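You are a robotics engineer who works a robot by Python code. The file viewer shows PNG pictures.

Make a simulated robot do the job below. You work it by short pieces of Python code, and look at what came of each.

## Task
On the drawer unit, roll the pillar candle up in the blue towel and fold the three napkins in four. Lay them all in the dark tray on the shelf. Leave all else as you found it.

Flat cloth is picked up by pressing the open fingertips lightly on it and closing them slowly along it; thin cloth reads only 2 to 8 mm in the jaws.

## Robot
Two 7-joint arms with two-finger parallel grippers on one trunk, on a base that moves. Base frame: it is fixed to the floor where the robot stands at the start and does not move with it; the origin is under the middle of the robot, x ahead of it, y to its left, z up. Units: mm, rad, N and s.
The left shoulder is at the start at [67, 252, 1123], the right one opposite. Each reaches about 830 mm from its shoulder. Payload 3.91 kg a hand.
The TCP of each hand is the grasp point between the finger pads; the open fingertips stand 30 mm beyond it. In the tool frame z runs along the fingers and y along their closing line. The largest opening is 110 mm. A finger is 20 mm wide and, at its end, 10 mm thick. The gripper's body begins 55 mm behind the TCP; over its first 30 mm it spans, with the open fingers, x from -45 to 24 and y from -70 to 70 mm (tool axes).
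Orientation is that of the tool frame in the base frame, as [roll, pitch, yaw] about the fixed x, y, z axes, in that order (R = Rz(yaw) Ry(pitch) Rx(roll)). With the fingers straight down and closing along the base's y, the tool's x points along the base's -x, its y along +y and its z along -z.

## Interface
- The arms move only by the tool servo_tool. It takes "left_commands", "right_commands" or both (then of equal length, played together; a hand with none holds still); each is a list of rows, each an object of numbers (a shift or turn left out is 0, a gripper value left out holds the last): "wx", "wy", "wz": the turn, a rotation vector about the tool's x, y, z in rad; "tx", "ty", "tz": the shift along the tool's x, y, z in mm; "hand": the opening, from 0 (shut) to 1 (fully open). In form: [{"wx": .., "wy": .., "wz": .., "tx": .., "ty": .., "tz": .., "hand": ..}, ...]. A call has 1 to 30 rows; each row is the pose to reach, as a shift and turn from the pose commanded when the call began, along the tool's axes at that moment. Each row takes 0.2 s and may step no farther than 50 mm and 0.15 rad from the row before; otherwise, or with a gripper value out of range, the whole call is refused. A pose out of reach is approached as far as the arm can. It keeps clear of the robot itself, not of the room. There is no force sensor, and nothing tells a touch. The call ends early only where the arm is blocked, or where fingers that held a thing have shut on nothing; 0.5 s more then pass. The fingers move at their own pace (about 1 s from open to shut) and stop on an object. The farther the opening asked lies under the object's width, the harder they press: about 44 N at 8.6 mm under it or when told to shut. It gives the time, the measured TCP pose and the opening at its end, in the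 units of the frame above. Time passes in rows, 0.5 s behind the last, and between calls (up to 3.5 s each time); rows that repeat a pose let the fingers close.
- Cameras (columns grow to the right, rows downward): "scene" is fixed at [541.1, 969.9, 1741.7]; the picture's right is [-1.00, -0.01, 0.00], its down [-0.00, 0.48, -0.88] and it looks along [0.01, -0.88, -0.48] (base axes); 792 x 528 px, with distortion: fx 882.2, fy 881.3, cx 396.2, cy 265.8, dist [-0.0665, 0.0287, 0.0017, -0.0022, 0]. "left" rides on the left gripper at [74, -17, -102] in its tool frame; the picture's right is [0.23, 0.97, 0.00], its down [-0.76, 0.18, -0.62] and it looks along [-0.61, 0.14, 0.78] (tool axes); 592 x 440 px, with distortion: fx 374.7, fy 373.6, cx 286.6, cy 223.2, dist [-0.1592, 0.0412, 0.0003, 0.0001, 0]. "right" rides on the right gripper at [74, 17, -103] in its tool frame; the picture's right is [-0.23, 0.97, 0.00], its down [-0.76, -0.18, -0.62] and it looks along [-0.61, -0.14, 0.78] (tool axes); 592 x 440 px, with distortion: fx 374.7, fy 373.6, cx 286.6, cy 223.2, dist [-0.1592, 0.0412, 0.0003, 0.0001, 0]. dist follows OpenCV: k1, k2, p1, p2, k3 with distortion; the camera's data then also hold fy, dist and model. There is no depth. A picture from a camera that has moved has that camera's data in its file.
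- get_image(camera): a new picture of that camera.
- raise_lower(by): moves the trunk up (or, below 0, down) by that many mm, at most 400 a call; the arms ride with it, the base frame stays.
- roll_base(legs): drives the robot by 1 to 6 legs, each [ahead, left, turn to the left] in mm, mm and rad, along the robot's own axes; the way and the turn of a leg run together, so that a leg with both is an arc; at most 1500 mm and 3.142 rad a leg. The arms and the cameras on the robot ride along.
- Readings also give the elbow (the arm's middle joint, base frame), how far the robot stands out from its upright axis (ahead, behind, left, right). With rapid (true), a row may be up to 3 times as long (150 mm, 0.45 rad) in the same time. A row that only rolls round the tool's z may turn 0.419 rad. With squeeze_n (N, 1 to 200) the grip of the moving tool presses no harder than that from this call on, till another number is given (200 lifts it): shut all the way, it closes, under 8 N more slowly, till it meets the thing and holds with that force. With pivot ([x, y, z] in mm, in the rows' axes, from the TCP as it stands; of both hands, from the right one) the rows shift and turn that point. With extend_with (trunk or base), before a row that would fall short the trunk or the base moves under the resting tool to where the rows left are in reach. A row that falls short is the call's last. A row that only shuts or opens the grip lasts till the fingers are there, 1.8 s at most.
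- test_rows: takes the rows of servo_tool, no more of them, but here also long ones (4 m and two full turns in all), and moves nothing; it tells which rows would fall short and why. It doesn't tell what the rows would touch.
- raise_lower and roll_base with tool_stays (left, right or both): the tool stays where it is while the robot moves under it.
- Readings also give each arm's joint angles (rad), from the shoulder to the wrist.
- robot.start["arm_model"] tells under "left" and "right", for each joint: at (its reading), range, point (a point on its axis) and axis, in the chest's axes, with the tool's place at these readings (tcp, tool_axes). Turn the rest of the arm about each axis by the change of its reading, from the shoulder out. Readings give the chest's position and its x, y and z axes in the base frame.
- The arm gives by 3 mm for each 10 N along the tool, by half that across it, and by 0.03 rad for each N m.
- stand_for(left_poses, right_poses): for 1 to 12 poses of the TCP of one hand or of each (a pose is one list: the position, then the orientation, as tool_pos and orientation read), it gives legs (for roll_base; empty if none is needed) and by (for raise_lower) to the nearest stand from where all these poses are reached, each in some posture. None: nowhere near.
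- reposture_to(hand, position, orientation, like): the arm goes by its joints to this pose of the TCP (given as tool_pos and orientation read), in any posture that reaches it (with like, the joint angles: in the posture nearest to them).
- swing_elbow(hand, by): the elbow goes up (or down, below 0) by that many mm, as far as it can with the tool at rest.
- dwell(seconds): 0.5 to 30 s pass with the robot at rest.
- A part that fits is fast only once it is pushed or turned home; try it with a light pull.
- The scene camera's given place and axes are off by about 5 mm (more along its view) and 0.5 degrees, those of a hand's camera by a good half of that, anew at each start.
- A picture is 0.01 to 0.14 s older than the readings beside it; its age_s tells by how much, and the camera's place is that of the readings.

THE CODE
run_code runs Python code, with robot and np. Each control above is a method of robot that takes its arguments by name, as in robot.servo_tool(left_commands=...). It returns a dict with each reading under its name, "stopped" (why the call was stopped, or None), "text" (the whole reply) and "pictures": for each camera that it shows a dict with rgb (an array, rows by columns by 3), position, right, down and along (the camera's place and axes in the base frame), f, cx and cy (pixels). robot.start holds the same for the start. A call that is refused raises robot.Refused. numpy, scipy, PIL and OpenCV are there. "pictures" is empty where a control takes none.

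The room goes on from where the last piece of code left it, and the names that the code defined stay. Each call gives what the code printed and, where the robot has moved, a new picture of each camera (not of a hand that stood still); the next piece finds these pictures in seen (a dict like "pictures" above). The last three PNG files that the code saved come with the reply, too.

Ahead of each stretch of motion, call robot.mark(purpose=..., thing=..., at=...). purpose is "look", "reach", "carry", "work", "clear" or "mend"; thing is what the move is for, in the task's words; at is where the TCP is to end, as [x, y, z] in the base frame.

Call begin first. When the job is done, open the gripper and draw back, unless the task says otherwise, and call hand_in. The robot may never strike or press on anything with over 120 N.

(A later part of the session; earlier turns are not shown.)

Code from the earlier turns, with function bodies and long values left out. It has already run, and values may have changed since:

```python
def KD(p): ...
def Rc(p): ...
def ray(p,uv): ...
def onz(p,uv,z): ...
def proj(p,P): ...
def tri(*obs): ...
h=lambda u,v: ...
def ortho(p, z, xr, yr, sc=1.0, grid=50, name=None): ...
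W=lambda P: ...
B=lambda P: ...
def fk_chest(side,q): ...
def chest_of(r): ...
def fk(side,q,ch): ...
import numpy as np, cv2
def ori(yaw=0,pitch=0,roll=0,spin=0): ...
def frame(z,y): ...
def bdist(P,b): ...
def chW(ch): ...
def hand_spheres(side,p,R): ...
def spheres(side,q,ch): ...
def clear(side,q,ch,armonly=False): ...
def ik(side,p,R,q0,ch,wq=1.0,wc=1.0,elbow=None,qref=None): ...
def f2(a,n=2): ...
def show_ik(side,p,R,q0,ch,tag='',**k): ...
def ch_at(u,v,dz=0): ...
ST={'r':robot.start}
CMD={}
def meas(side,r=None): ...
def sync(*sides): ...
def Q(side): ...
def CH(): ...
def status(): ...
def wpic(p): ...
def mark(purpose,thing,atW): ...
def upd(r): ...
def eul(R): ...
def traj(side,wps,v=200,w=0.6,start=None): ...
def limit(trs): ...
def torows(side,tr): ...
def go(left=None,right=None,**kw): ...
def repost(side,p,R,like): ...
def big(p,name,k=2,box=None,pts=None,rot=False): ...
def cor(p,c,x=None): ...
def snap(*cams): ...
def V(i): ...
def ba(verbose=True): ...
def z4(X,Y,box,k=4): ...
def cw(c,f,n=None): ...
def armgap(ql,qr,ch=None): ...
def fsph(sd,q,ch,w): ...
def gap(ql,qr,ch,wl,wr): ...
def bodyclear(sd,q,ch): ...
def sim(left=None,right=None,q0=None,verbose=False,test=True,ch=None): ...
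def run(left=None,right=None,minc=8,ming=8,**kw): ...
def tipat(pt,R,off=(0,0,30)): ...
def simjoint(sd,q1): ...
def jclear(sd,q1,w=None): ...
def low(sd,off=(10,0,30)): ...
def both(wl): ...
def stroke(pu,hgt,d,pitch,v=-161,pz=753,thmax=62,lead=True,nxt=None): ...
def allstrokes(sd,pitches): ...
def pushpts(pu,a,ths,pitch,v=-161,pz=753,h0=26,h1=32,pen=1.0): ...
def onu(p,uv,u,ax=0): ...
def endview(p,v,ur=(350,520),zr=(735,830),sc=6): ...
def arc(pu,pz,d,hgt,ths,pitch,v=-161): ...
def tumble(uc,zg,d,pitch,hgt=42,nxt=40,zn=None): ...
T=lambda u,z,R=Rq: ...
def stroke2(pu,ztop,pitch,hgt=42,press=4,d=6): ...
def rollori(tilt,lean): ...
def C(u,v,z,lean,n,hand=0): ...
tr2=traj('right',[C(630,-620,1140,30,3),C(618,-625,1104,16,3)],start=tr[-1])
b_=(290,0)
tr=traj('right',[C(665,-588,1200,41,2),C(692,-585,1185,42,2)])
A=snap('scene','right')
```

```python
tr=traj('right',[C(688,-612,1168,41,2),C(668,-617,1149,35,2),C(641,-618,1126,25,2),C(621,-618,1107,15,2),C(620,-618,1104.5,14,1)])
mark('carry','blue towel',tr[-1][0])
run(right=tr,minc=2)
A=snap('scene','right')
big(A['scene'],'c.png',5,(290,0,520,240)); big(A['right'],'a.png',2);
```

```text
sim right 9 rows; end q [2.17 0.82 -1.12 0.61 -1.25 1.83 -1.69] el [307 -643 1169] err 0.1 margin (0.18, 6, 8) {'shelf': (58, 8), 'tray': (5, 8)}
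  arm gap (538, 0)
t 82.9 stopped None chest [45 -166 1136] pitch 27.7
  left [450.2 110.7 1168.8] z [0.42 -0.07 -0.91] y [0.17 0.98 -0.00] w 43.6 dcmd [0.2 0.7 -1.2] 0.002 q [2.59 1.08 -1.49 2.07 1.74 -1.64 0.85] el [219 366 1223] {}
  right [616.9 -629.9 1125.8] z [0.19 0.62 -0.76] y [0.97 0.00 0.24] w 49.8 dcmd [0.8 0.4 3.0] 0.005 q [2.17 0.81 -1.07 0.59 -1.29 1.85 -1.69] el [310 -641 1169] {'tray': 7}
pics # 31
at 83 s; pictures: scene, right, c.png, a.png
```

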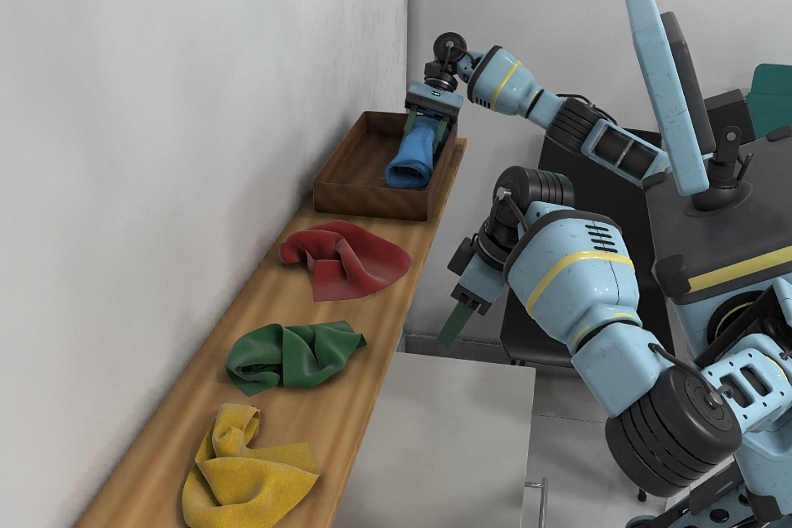

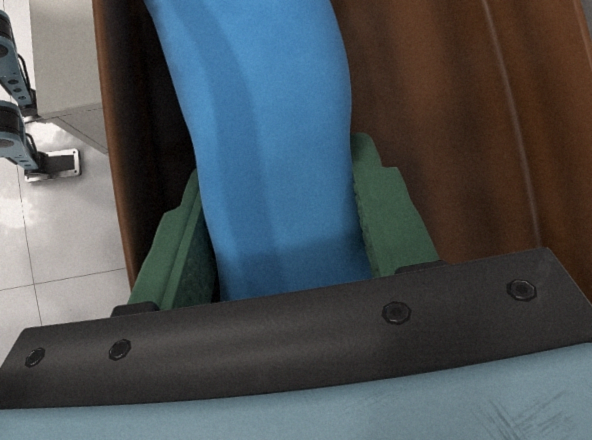

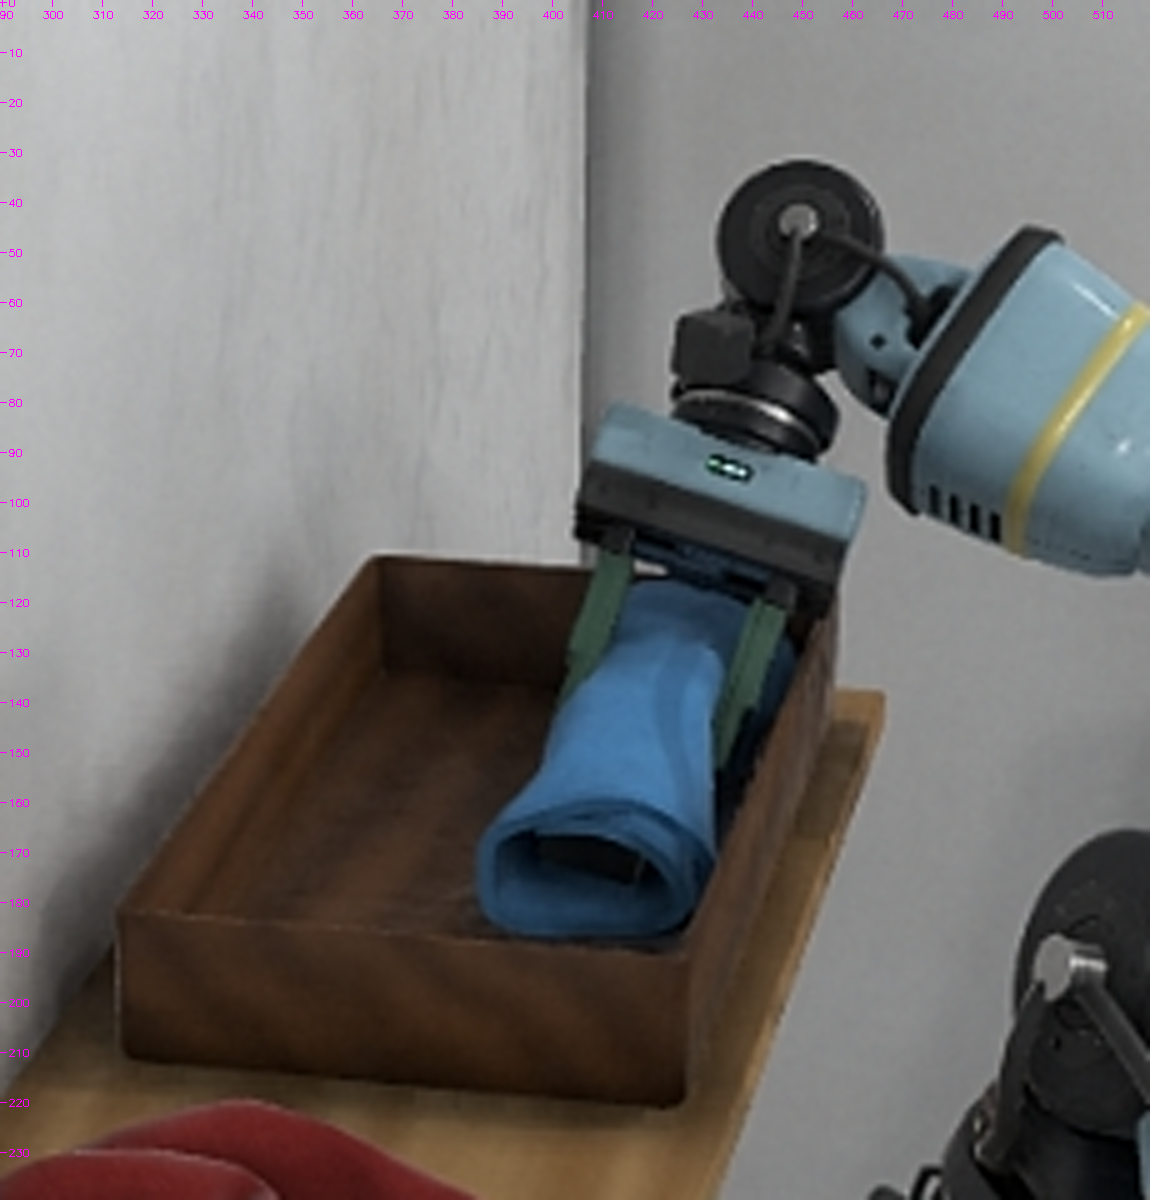

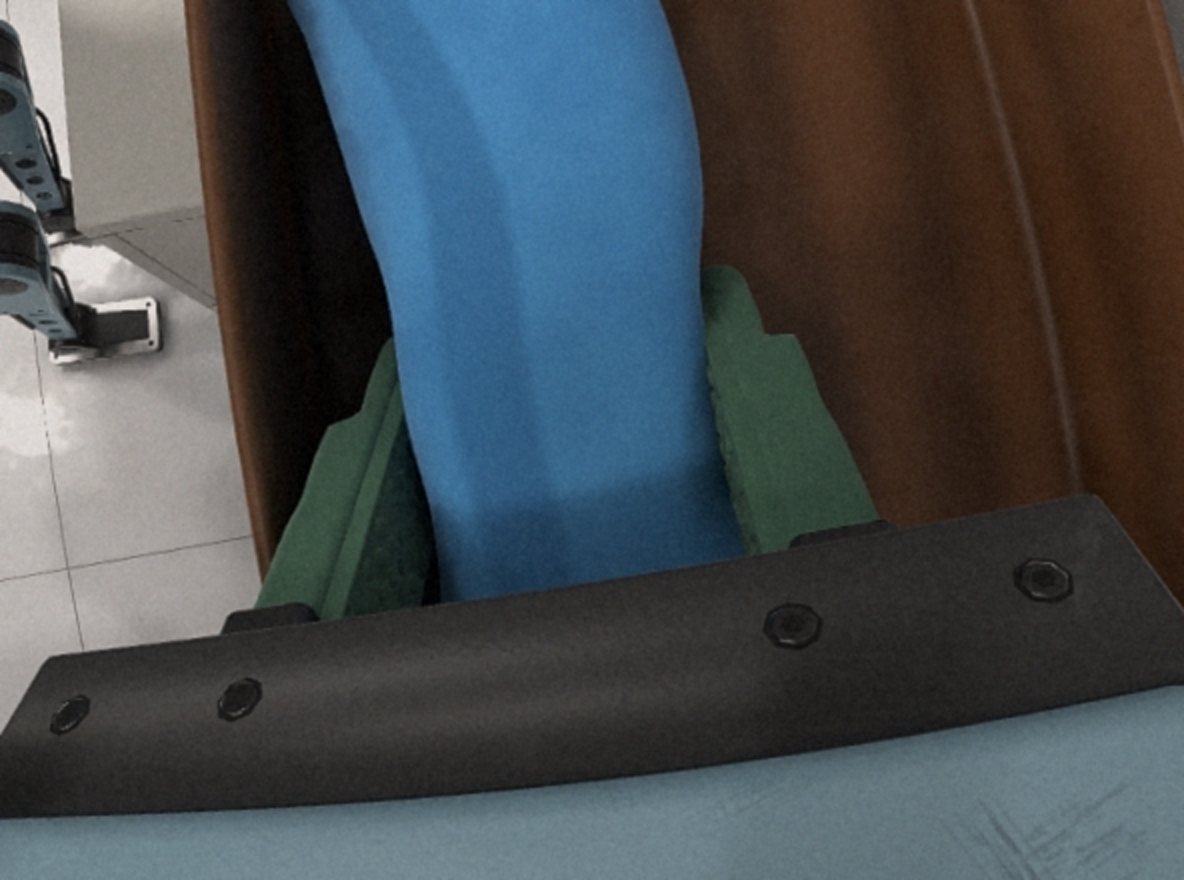

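```python
p0=CMD['right'][0].copy()
mark('clear','blue towel',p0+[-10,10,90])
go(right=traj('right',[(p0+[1,0,2],None,.585,1)]),squeeze_n=200)
tr=traj('right',[(p0+[-5,4,28],rollori(38,16),.6,2),(p0+[-16,22,75],rollori(38,26),.6,2)])
run(right=tr,minc=2)
A=snap('scene','right')
big(A['scene'],'c.png',5,(290,0,520,240)); big(A['right'],'a.png',2);
```

```text
sim right 4 rows; end q [2.21 0.95 -1.05 0.93 -1.21 1.71 -1.56] el [274 -673 1175] err 0.1 margin (0.17, 6, 0) {'shelf': (70, 0), 'tray': (16, 0)}
  arm gap (542, 0)
t 85.8 stopped None chest [47 -167 1132] pitch 28.0
  left [450.8 110.4 1169.0] z [0.42 -0.07 -0.91] y [0.17 0.98 -0.00] w 43.6 dcmd [0.8 0.4 -1.0] 0.002 q [2.62 1.08 -1.51 2.07 1.76 -1.64 0.85] el [218 364 1223] {}
  right [600.4 -607.8 1197.5] z [0.34 0.62 -0.71] y [0.90 -0.00 0.44] w 65.3 dcmd [0.2 0.5 -0.3] 0.003 q [2.24 0.95 -1.08 0.93 -1.19 1.71 -1.55] el [274 -673 1176] {}
pics # 32
at 86 s; pictures: scene, right, c.png, a.png
```

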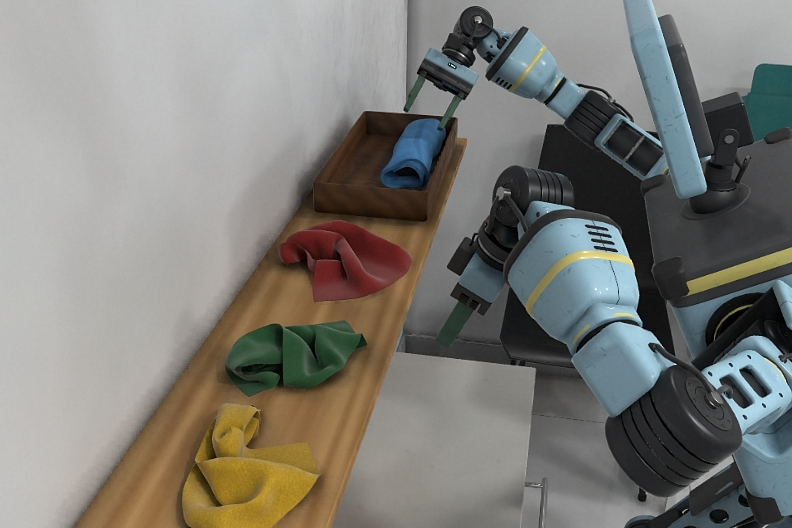

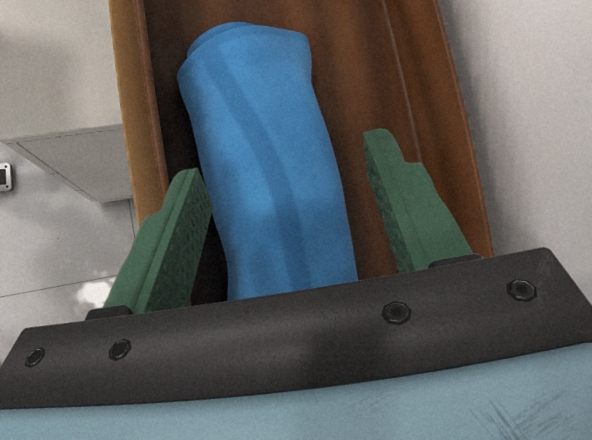

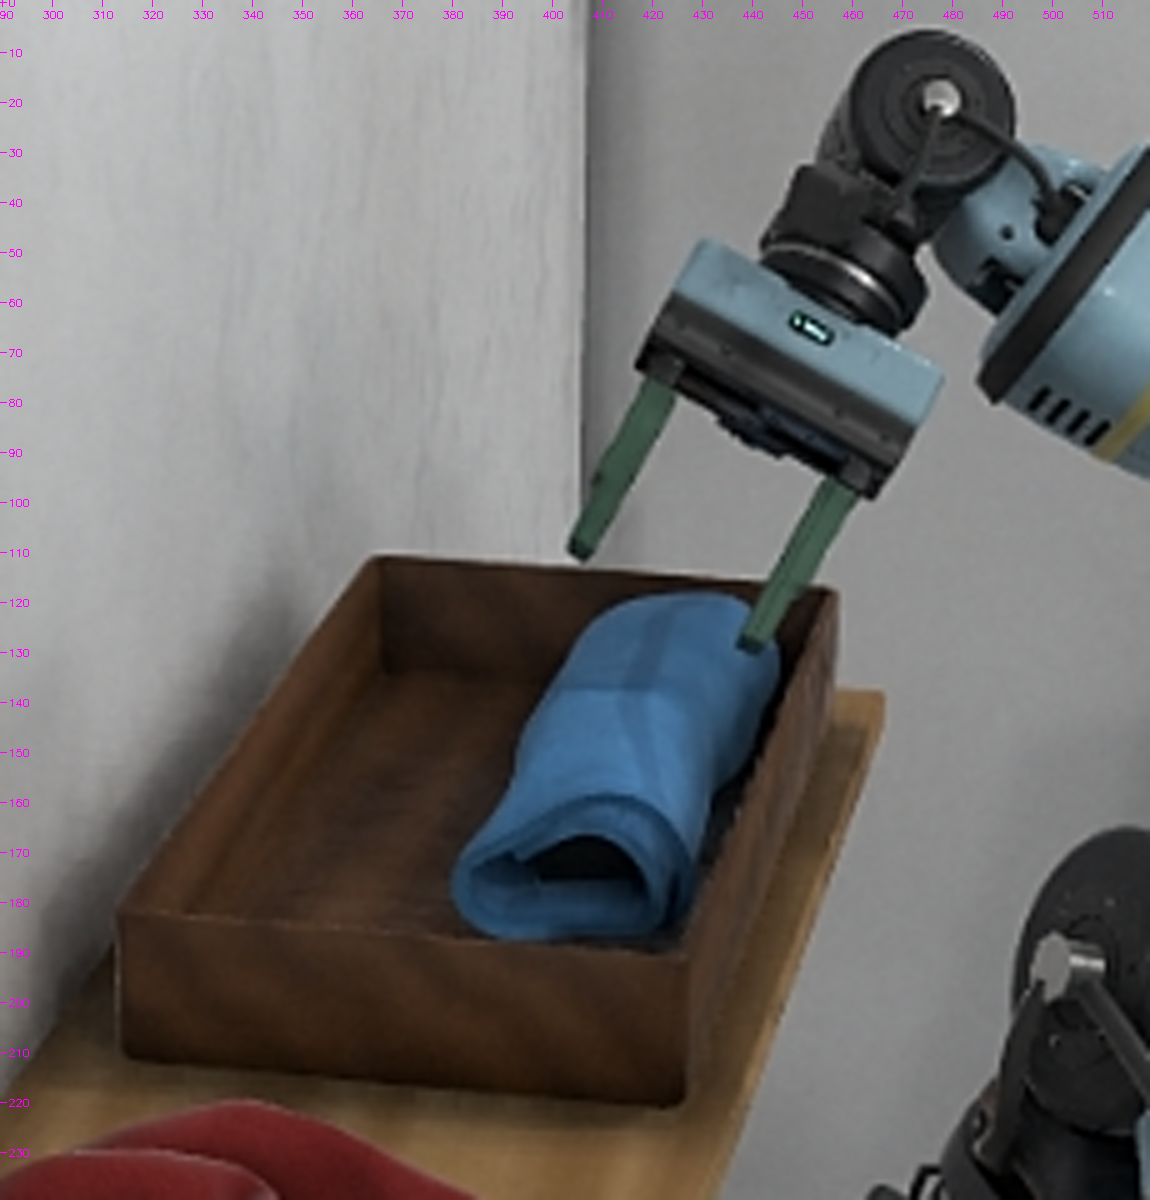

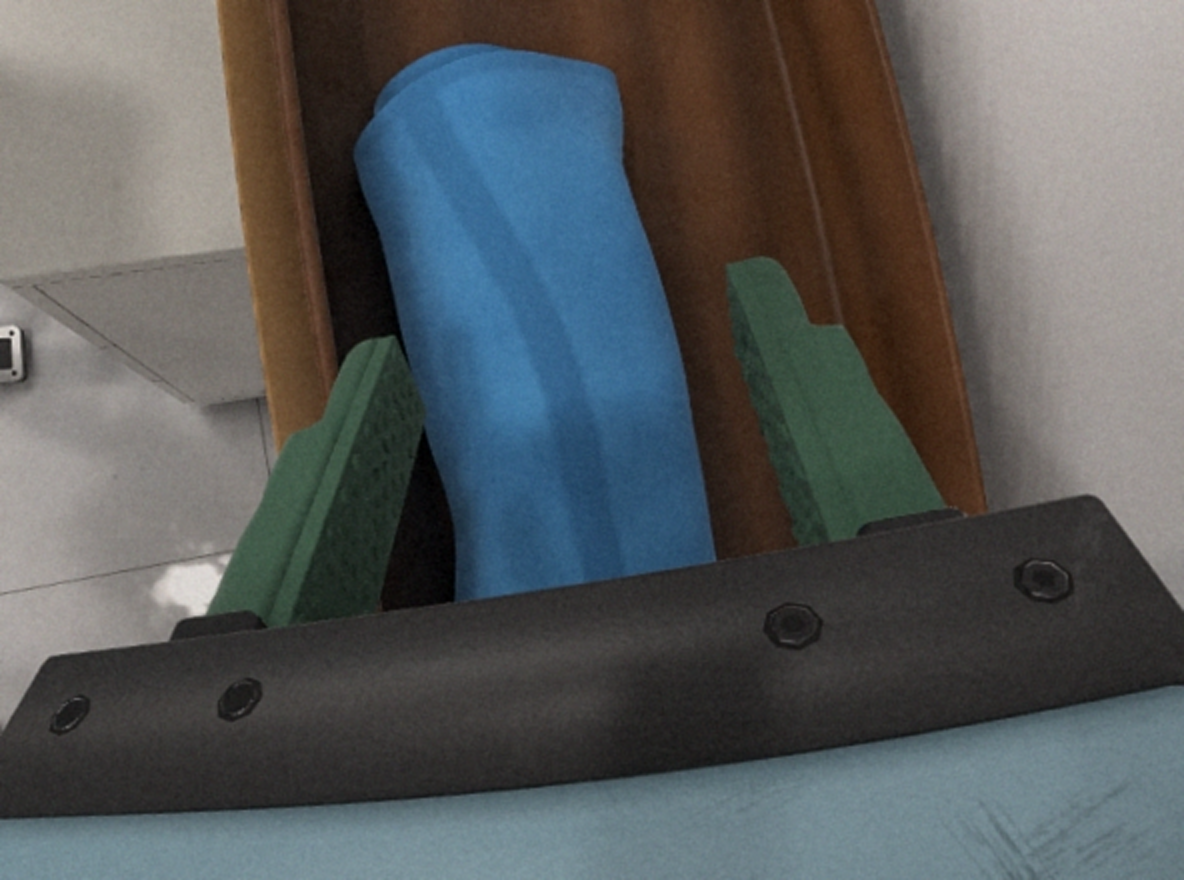

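```python
ortho(A['right'],1100,(540,800),(-780,-340),2.5,grid=20,name='b.png')
c1=np.array([627,-4,1071.]); dg=np.array([.21,.98,0]); dg/=np.linalg.norm(dg); yawg=np.degrees(np.arctan2(dg[1],dg[0]))
Rg=ori(yawg,0); pgc=c1+dg*29
hov=tipat(pgc+[0,0,45],Rg)
tl=traj('left',[([540,75,1175],ori(30,15),.4,6),(hov,Rg,.35,7)])
Rw=rollori(80,10)
trr=traj('right',[([490,-570,1195],rollori(52,22),.6,5),([425,-470,1110],Rw,.6,8)])
mark('reach','green napkin',tipat(pgc,Rg))
run(left=tl,right=trr,minc=12)
A=snap()
big(A['left'],'a.png',2); ortho(A['left'],1071,(560,720),(-50,110),6,grid=10,name='c.png');
```

```text
sim left 13 rows; end q [2.52 0.28 -1.84 0.82 1.99 -1.78 1.88] el [361 150 1261] err 0.1 margin (0.23, 6, 5) {}
sim right 13 rows; end q [1.71 1.47 -1.14 1.87 -0.23 1.17 -1.57] el [126 -747 1114] err 0.1 margin (0.31, 6, 0) {'shelf': (52, 12), 'tray': (62, 10)}
  arm gap (422, 12)
t 89.2 stopped None chest [46 -167 1132] pitch 28.0
  left [633.3 24.4 1144.4] z [-0.00 -0.00 -1.00] y [-0.98 0.21 0.00] w 37.6 dcmd [0.2 0.1 -1.6] 0.004 q [2.44 0.29 -1.65 0.82 1.82 -1.85 1.90] el [368 153 1243] {}
  right [425.0 -469.4 1109.4] z [0.03 0.98 -0.17] y [0.98 -0.00 0.17] w 65.3 dcmd [0.0 0.6 -0.6] 0.006 q [1.61 1.47 -1.03 1.88 -0.25 1.17 -1.56] el [125 -747 1111] {'shelf': 51}
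pics # 33
at 89 s; pictures: scene, right, left, b.png, a.png, c.png
```

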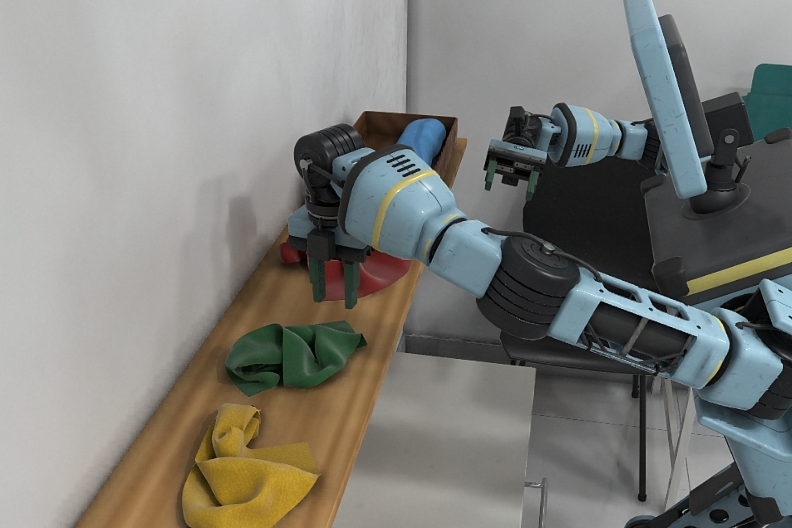

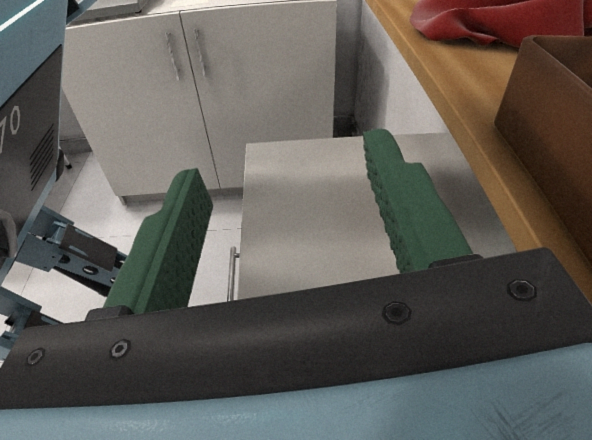

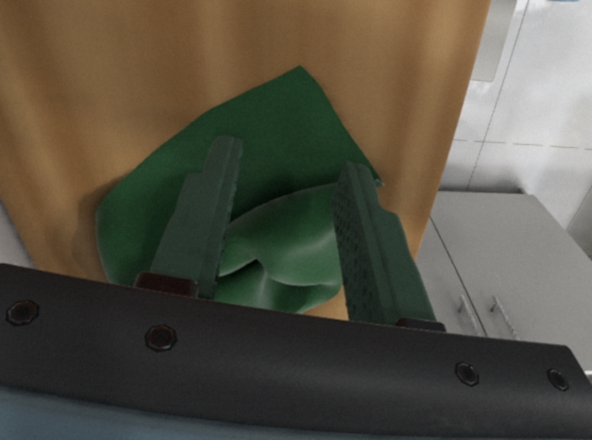

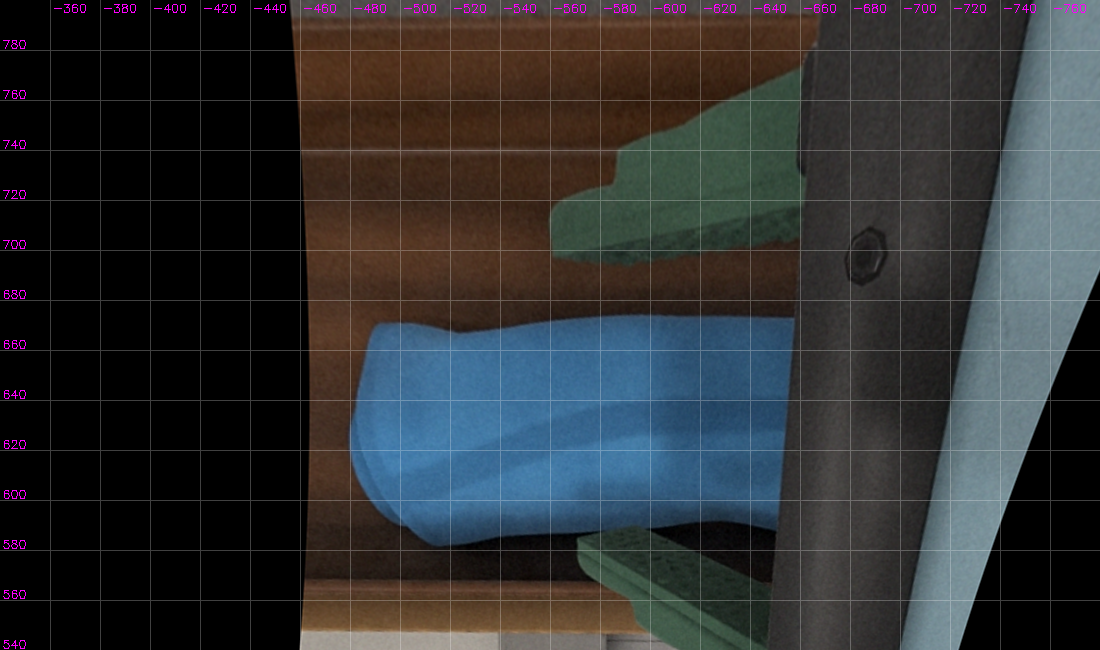

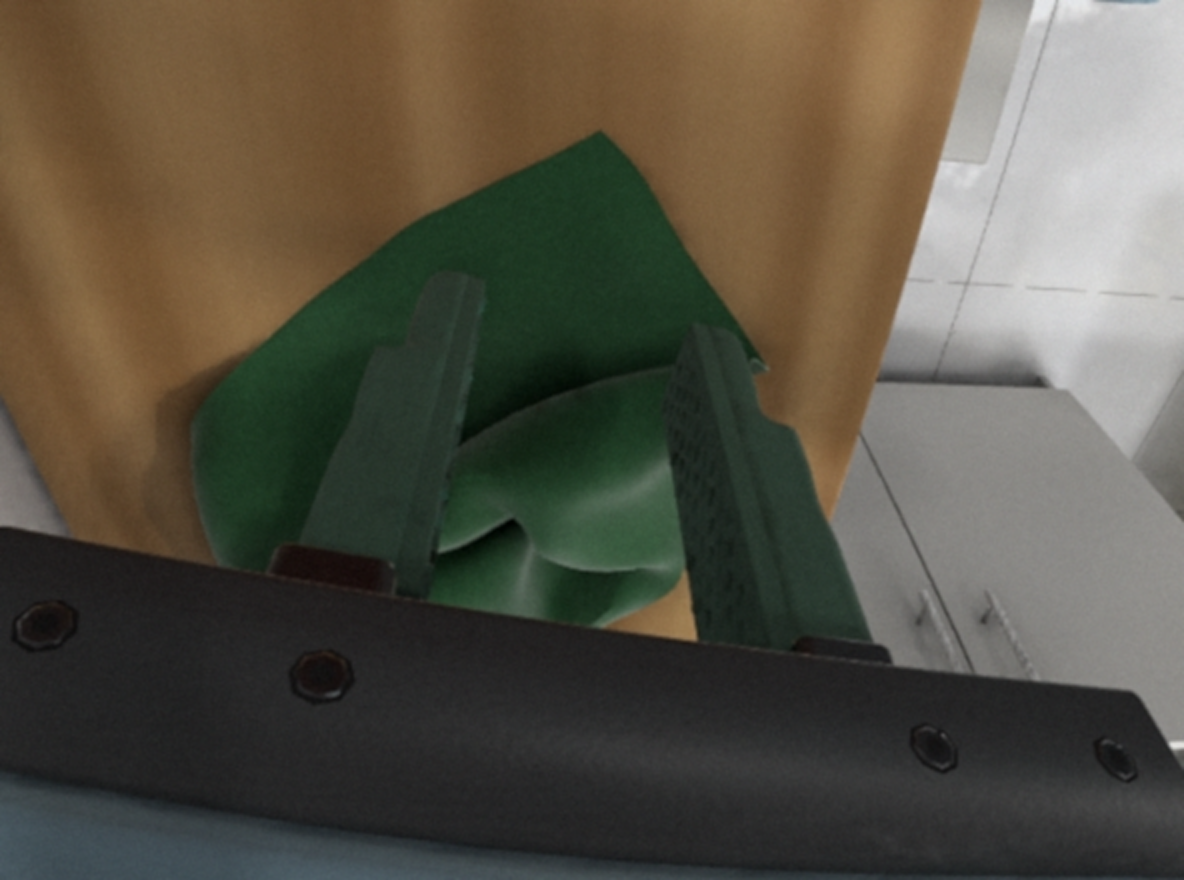

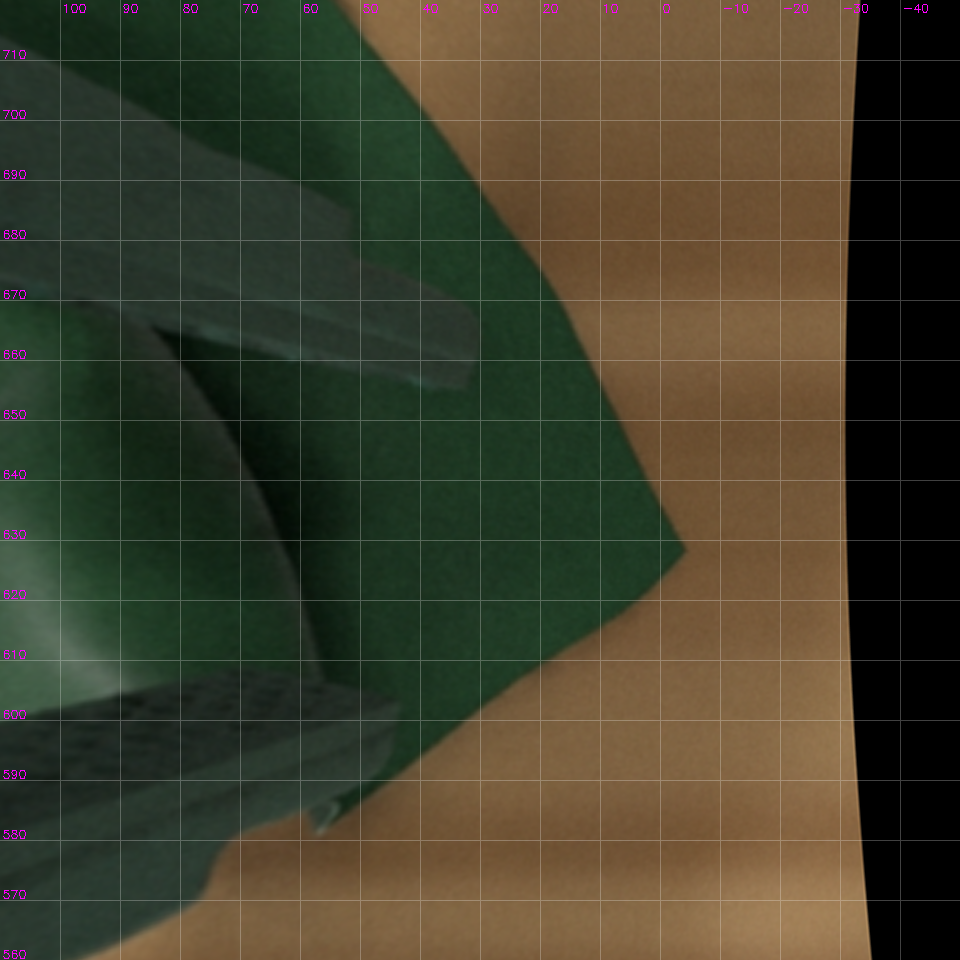

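```python
pgc=np.array([628,-4,1071.])+dg*28
pp=tipat([pgc[0],pgc[1],1068],Rg)
mark('reach','green napkin',pp)
run(left=traj('left',[(pp+[0,0,10],Rg,.33,1),(pp,Rg,.33,2)]))
print(low('left',(0,0,30)))
A=snap('left')
big(A['left'],'a.png',2);
```

```text
sim left 3 rows; end q [2.40 0.35 -1.69 0.95 1.83 -1.75 1.97] el [370 171 1226] err 0.1 margin (0.23, 6, 0) {}
  arm gap (409, 2)
t 90.3 stopped None chest [46 -167 1132] pitch 28.0
  left [634.1 23.4 1099.2] z [0.00 -0.00 -1.00] y [-0.98 0.21 -0.00] w 34.6 dcmd [0.2 0.1 1.2] 0.004 q [2.40 0.34 -1.70 0.94 1.84 -1.75 1.96] el [369 171 1227] {}
  right [425.0 -469.5 1110.0] z [0.04 0.98 -0.18] y [0.98 -0.00 0.17] w 65.3 dcmd [0.0 0.5 0.0] 0.006 q [1.62 1.47 -1.03 1.87 -0.25 1.17 -1.55] el [125 -747 1111] {'shelf': 52}
[ 634.1   23.4 1069.2]
pics # 34
at 90 s; pictures: scene, left, a.png
```

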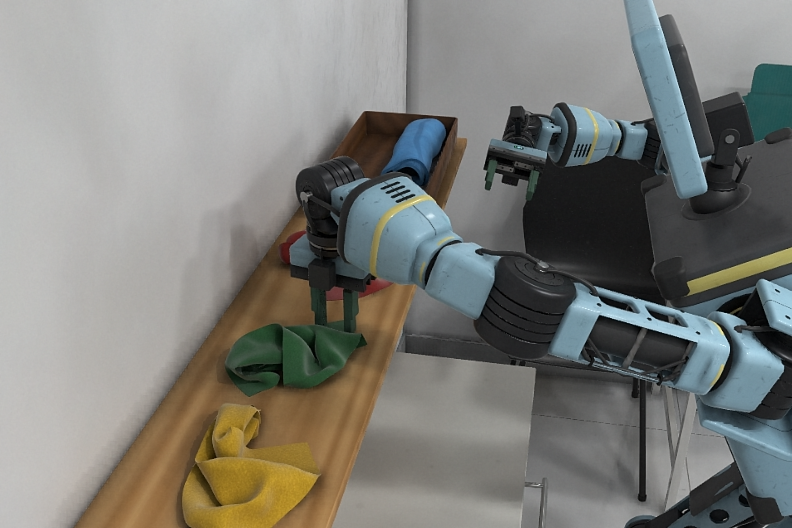

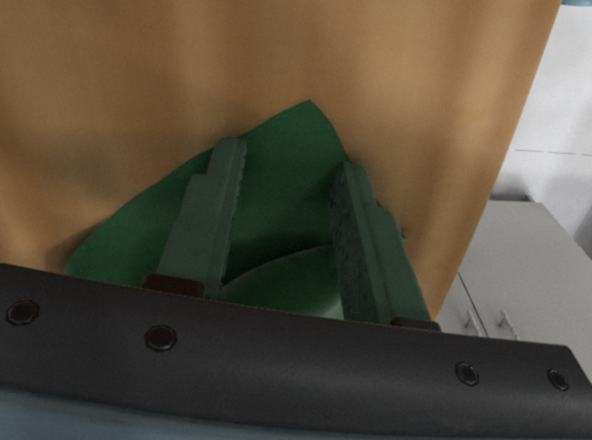

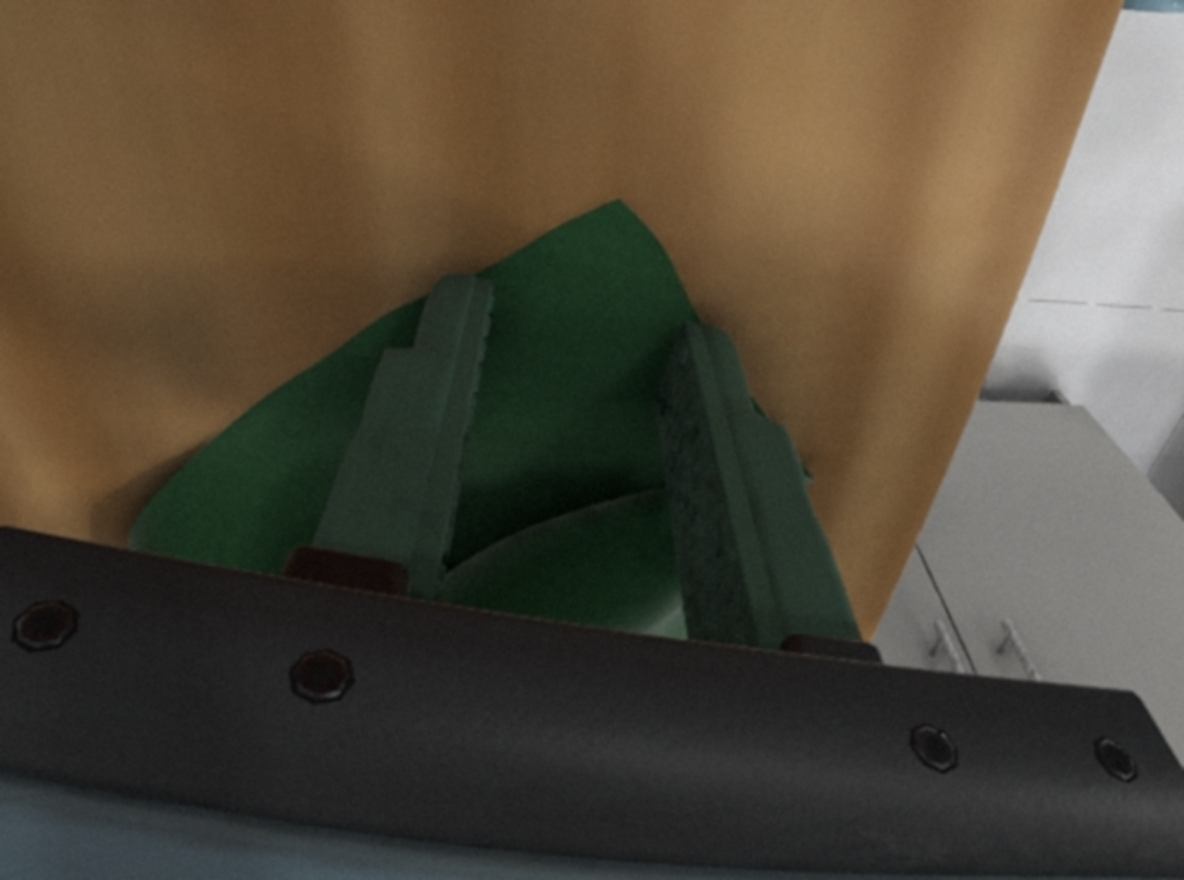

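```python
mark('work','green napkin',pp)
go(left=traj('left',[(pp,Rg,.11,4),(pp,Rg,0,1)]))
print(ST['r']['left_width'])
go(left=traj('left',[(pp+[-3,0,25],Rg,0,2)])); status()
A=snap('left','scene')
big(A['left'],'a.png',2);
```

```text
0.7
t 98.0 stopped None chest [46 -166 1132] pitch 28.0
  left [631.7 23.5 1122.1] z [-0.00 0.00 -1.00] y [-0.98 0.21 0.00] w 0.3 dcmd [0.9 0.1 -0.9] 0.002 q [2.43 0.33 -1.68 0.90 1.84 -1.80 1.94] el [367 164 1236] {}
  right [425.3 -469.4 1110.0] z [0.03 0.98 -0.17] y [0.98 -0.00 0.17] w 65.3 dcmd [0.3 0.6 0.0] 0.005 q [1.62 1.47 -1.03 1.87 -0.25 1.17 -1.55] el [125 -747 1111] {'shelf': 52}
pics # 35
at 98 s; pictures: scene, left, a.png
```

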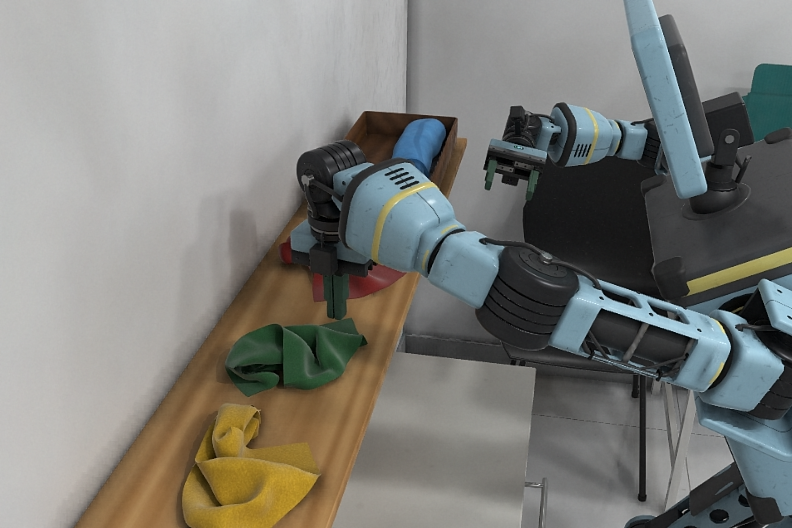

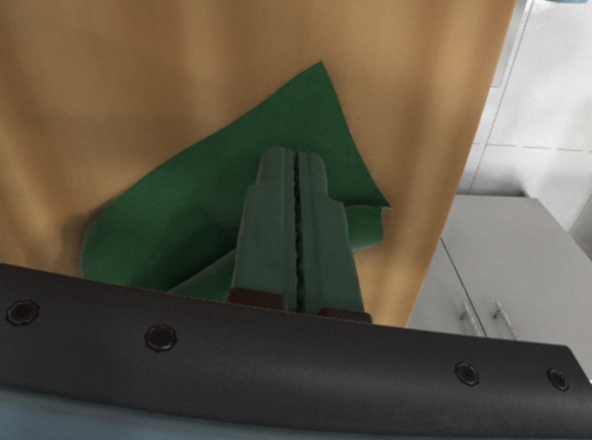

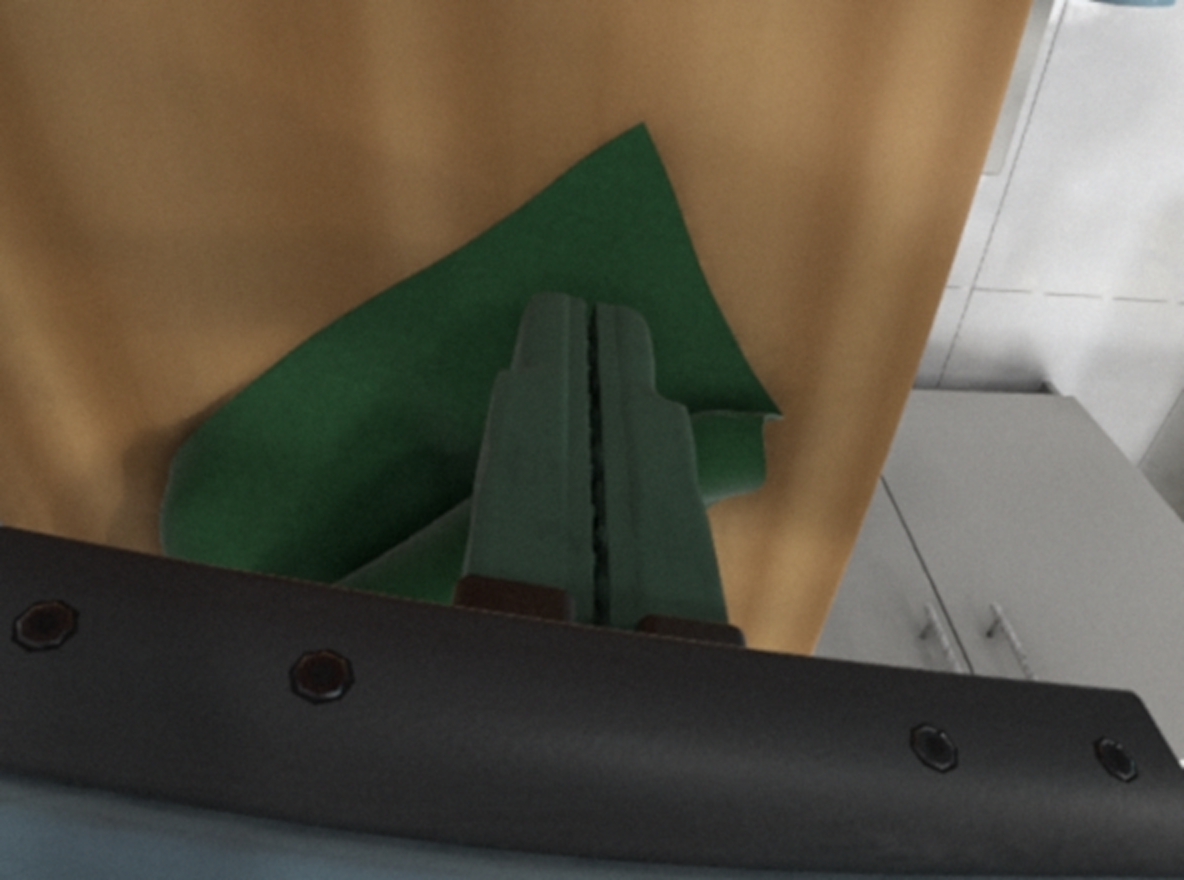

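```python
ortho(A['left'],1071,(560,720),(-50,110),6,grid=10,name='c.png');
print(tri((A['left'],h(645,122)),(A['scene'],(348,319.5))))
big(A['scene'],'b.png',8,(290,290,390,370));
```

```text
(array([ 621.5,  -11.7, 1068.3]), [2.6, 2.6])
at 98 s; pictures: c.png, b.png
```

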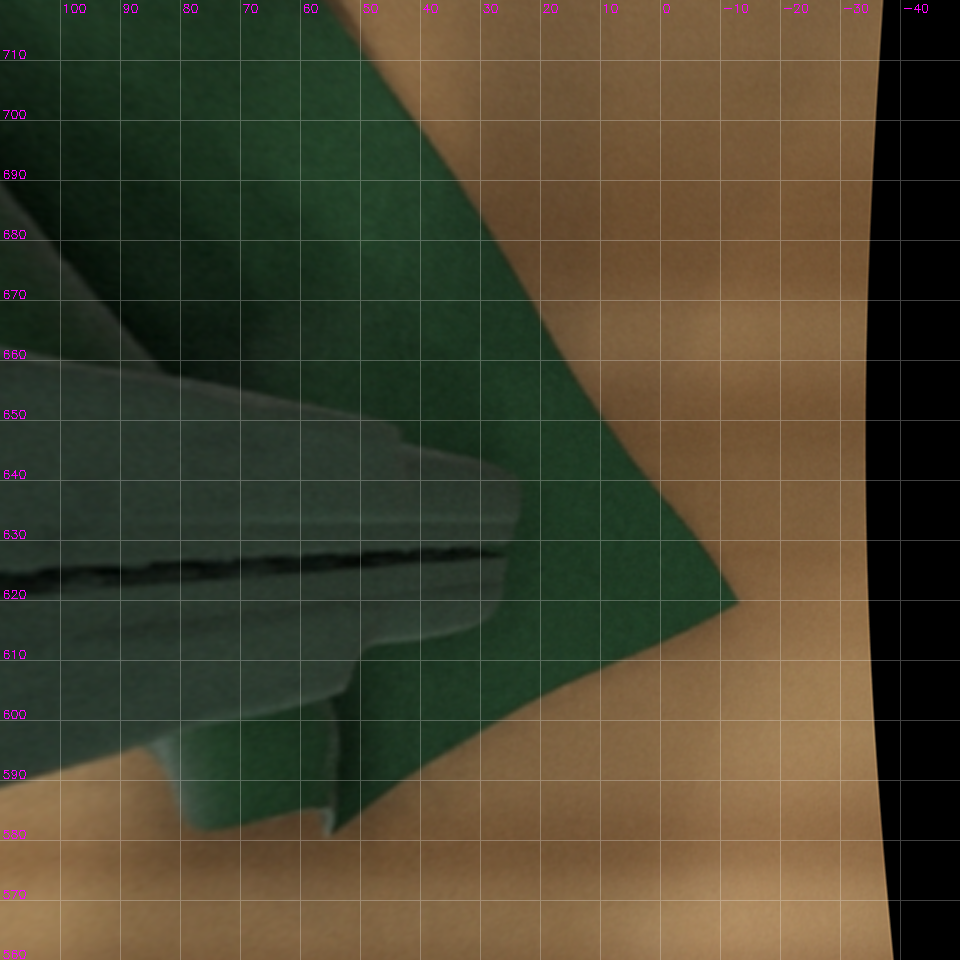

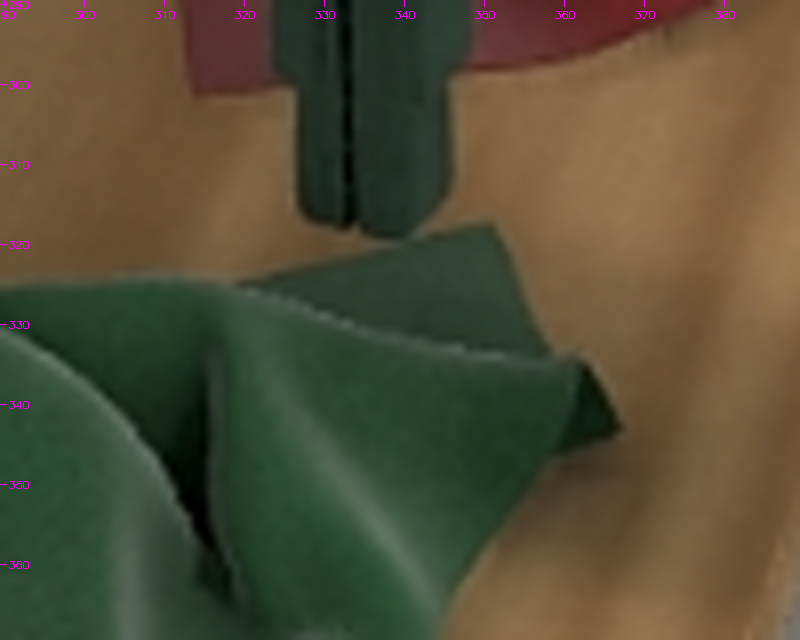

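```python
def edge_pinch_pose(corner,e,span=46,inset=12,along0=13,pitch=0,z=1068):
    e=np.array([e[0],e[1],0.]); e/=np.linalg.norm(e); nb=np.array([-e[1],e[0],0])
    R=ori(np.degrees(np.arctan2(nb[1],nb[0])),pitch)
    c=np.array([corner[0],corner[1],z])+e*(along0+span/2)+nb*inset
    off=(0,0,30) if pitch==0 else (10*np.sign(pitch),0,30)
    if pitch: c=c-nb*np.sign(pitch)*4
    return tipat(c,R,off),R,e
pp,Rg,e=edge_pinch_pose((620,-13),(.83,.56))
mark('mend','green napkin',pp)
run(left=traj('left',[(pp+[0,0,22],Rg,.43,6),(pp+[0,0,7],Rg,.43,1),(pp,Rg,.43,1)]))
print(low('left',(0,0,30)))
A=snap('left')
big(A['left'],'a.png',2);
```

```text
sim left 8 rows; end q [2.44 0.29 -1.82 0.86 1.93 -1.71 2.72] el [370 152 1236] err 0.0 margin (0.22, 6, 0) {'wall': (79, 5)}
  arm gap (418, 0)
t 100.7 stopped None chest [45 -166 1132] pitch 28.0
  left [643.2 17.1 1099.3] z [0.00 0.00 -1.00] y [-0.83 -0.56 -0.00] w 46.9 dcmd [0.1 0.0 1.3] 0.005 q [2.40 0.29 -1.72 0.86 1.85 -1.74 2.73] el [373 154 1227] {}
  right [424.9 -469.5 1110.0] z [0.03 0.98 -0.17] y [0.98 -0.00 0.17] w 65.3 dcmd [-0.1 0.5 0.0] 0.005 q [1.62 1.47 -1.03 1.87 -0.25 1.17 -1.55] el [125 -747 1110] {'shelf': 52}
[ 643.3   17.1 1069.3]
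pics # 36
at 101 s; pictures: scene, left, a.png
```

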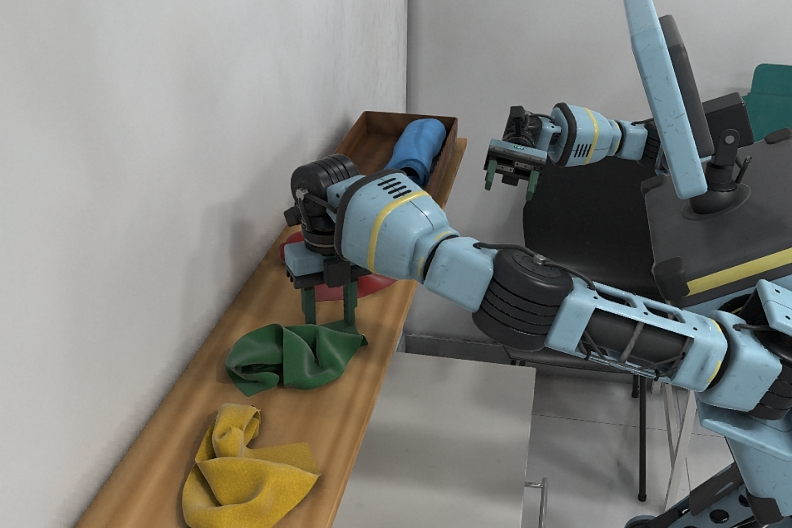

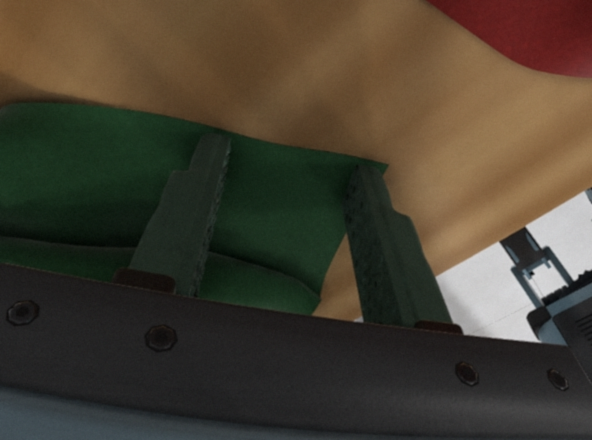

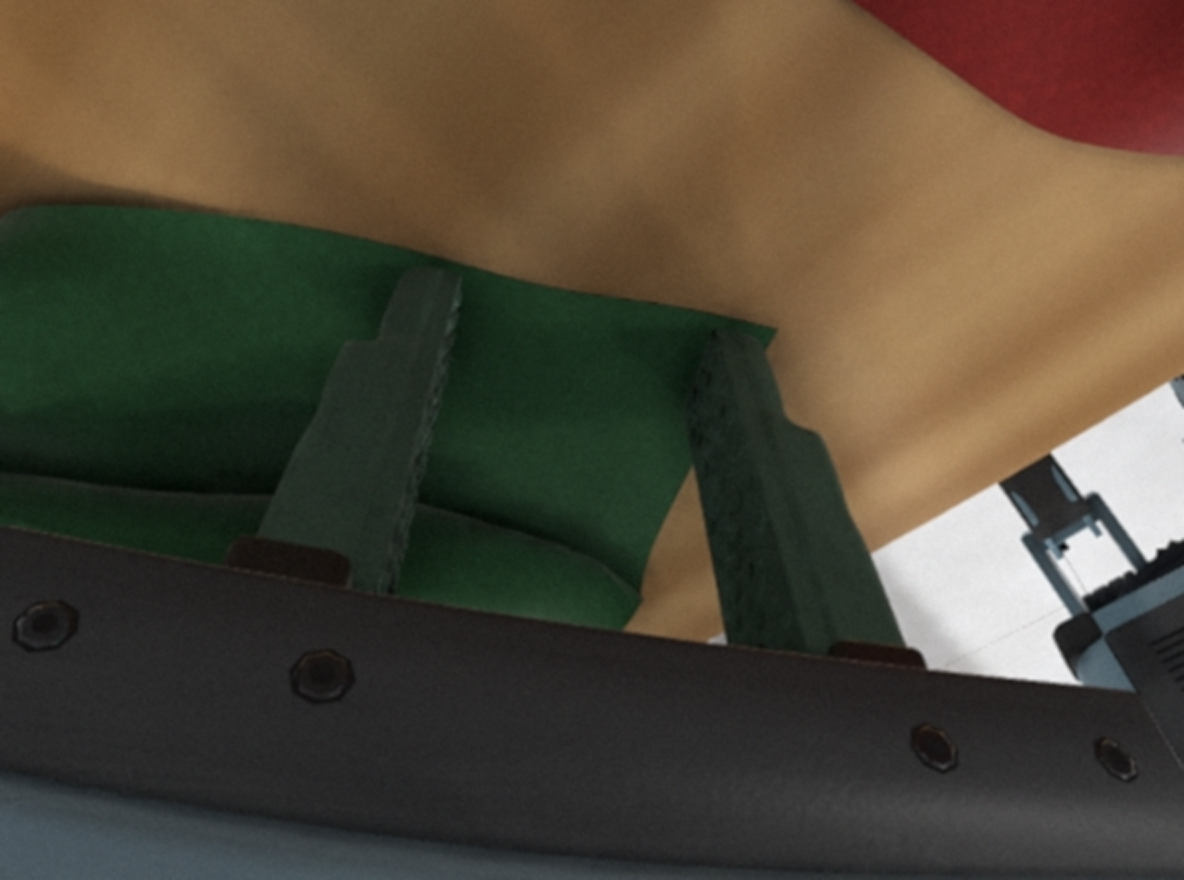

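```python
mark('work','green napkin',pp+e*12)
go(left=traj('left',[(pp+e*8,Rg,.2,5)])); status()
A=snap('left')
big(A['left'],'a.png',2);
```

```text
t 102.0 stopped None chest [45 -167 1132] pitch 28.0
  left [649.9 21.5 1099.5] z [-0.00 -0.00 -1.00] y [-0.83 -0.56 0.00] w 21.8 dcmd [0.1 -0.1 1.5] 0.004 q [2.39 0.27 -1.72 0.79 1.84 -1.75 2.69] el [376 147 1225] {}
  right [424.8 -469.5 1110.1] z [0.03 0.98 -0.17] y [0.98 -0.00 0.17] w 65.3 dcmd [-0.2 0.5 0.1] 0.006 q [1.62 1.47 -1.03 1.87 -0.25 1.17 -1.55] el [125 -747 1110] {'shelf': 52}
pics # 37
at 102 s; pictures: scene, left, a.png
```

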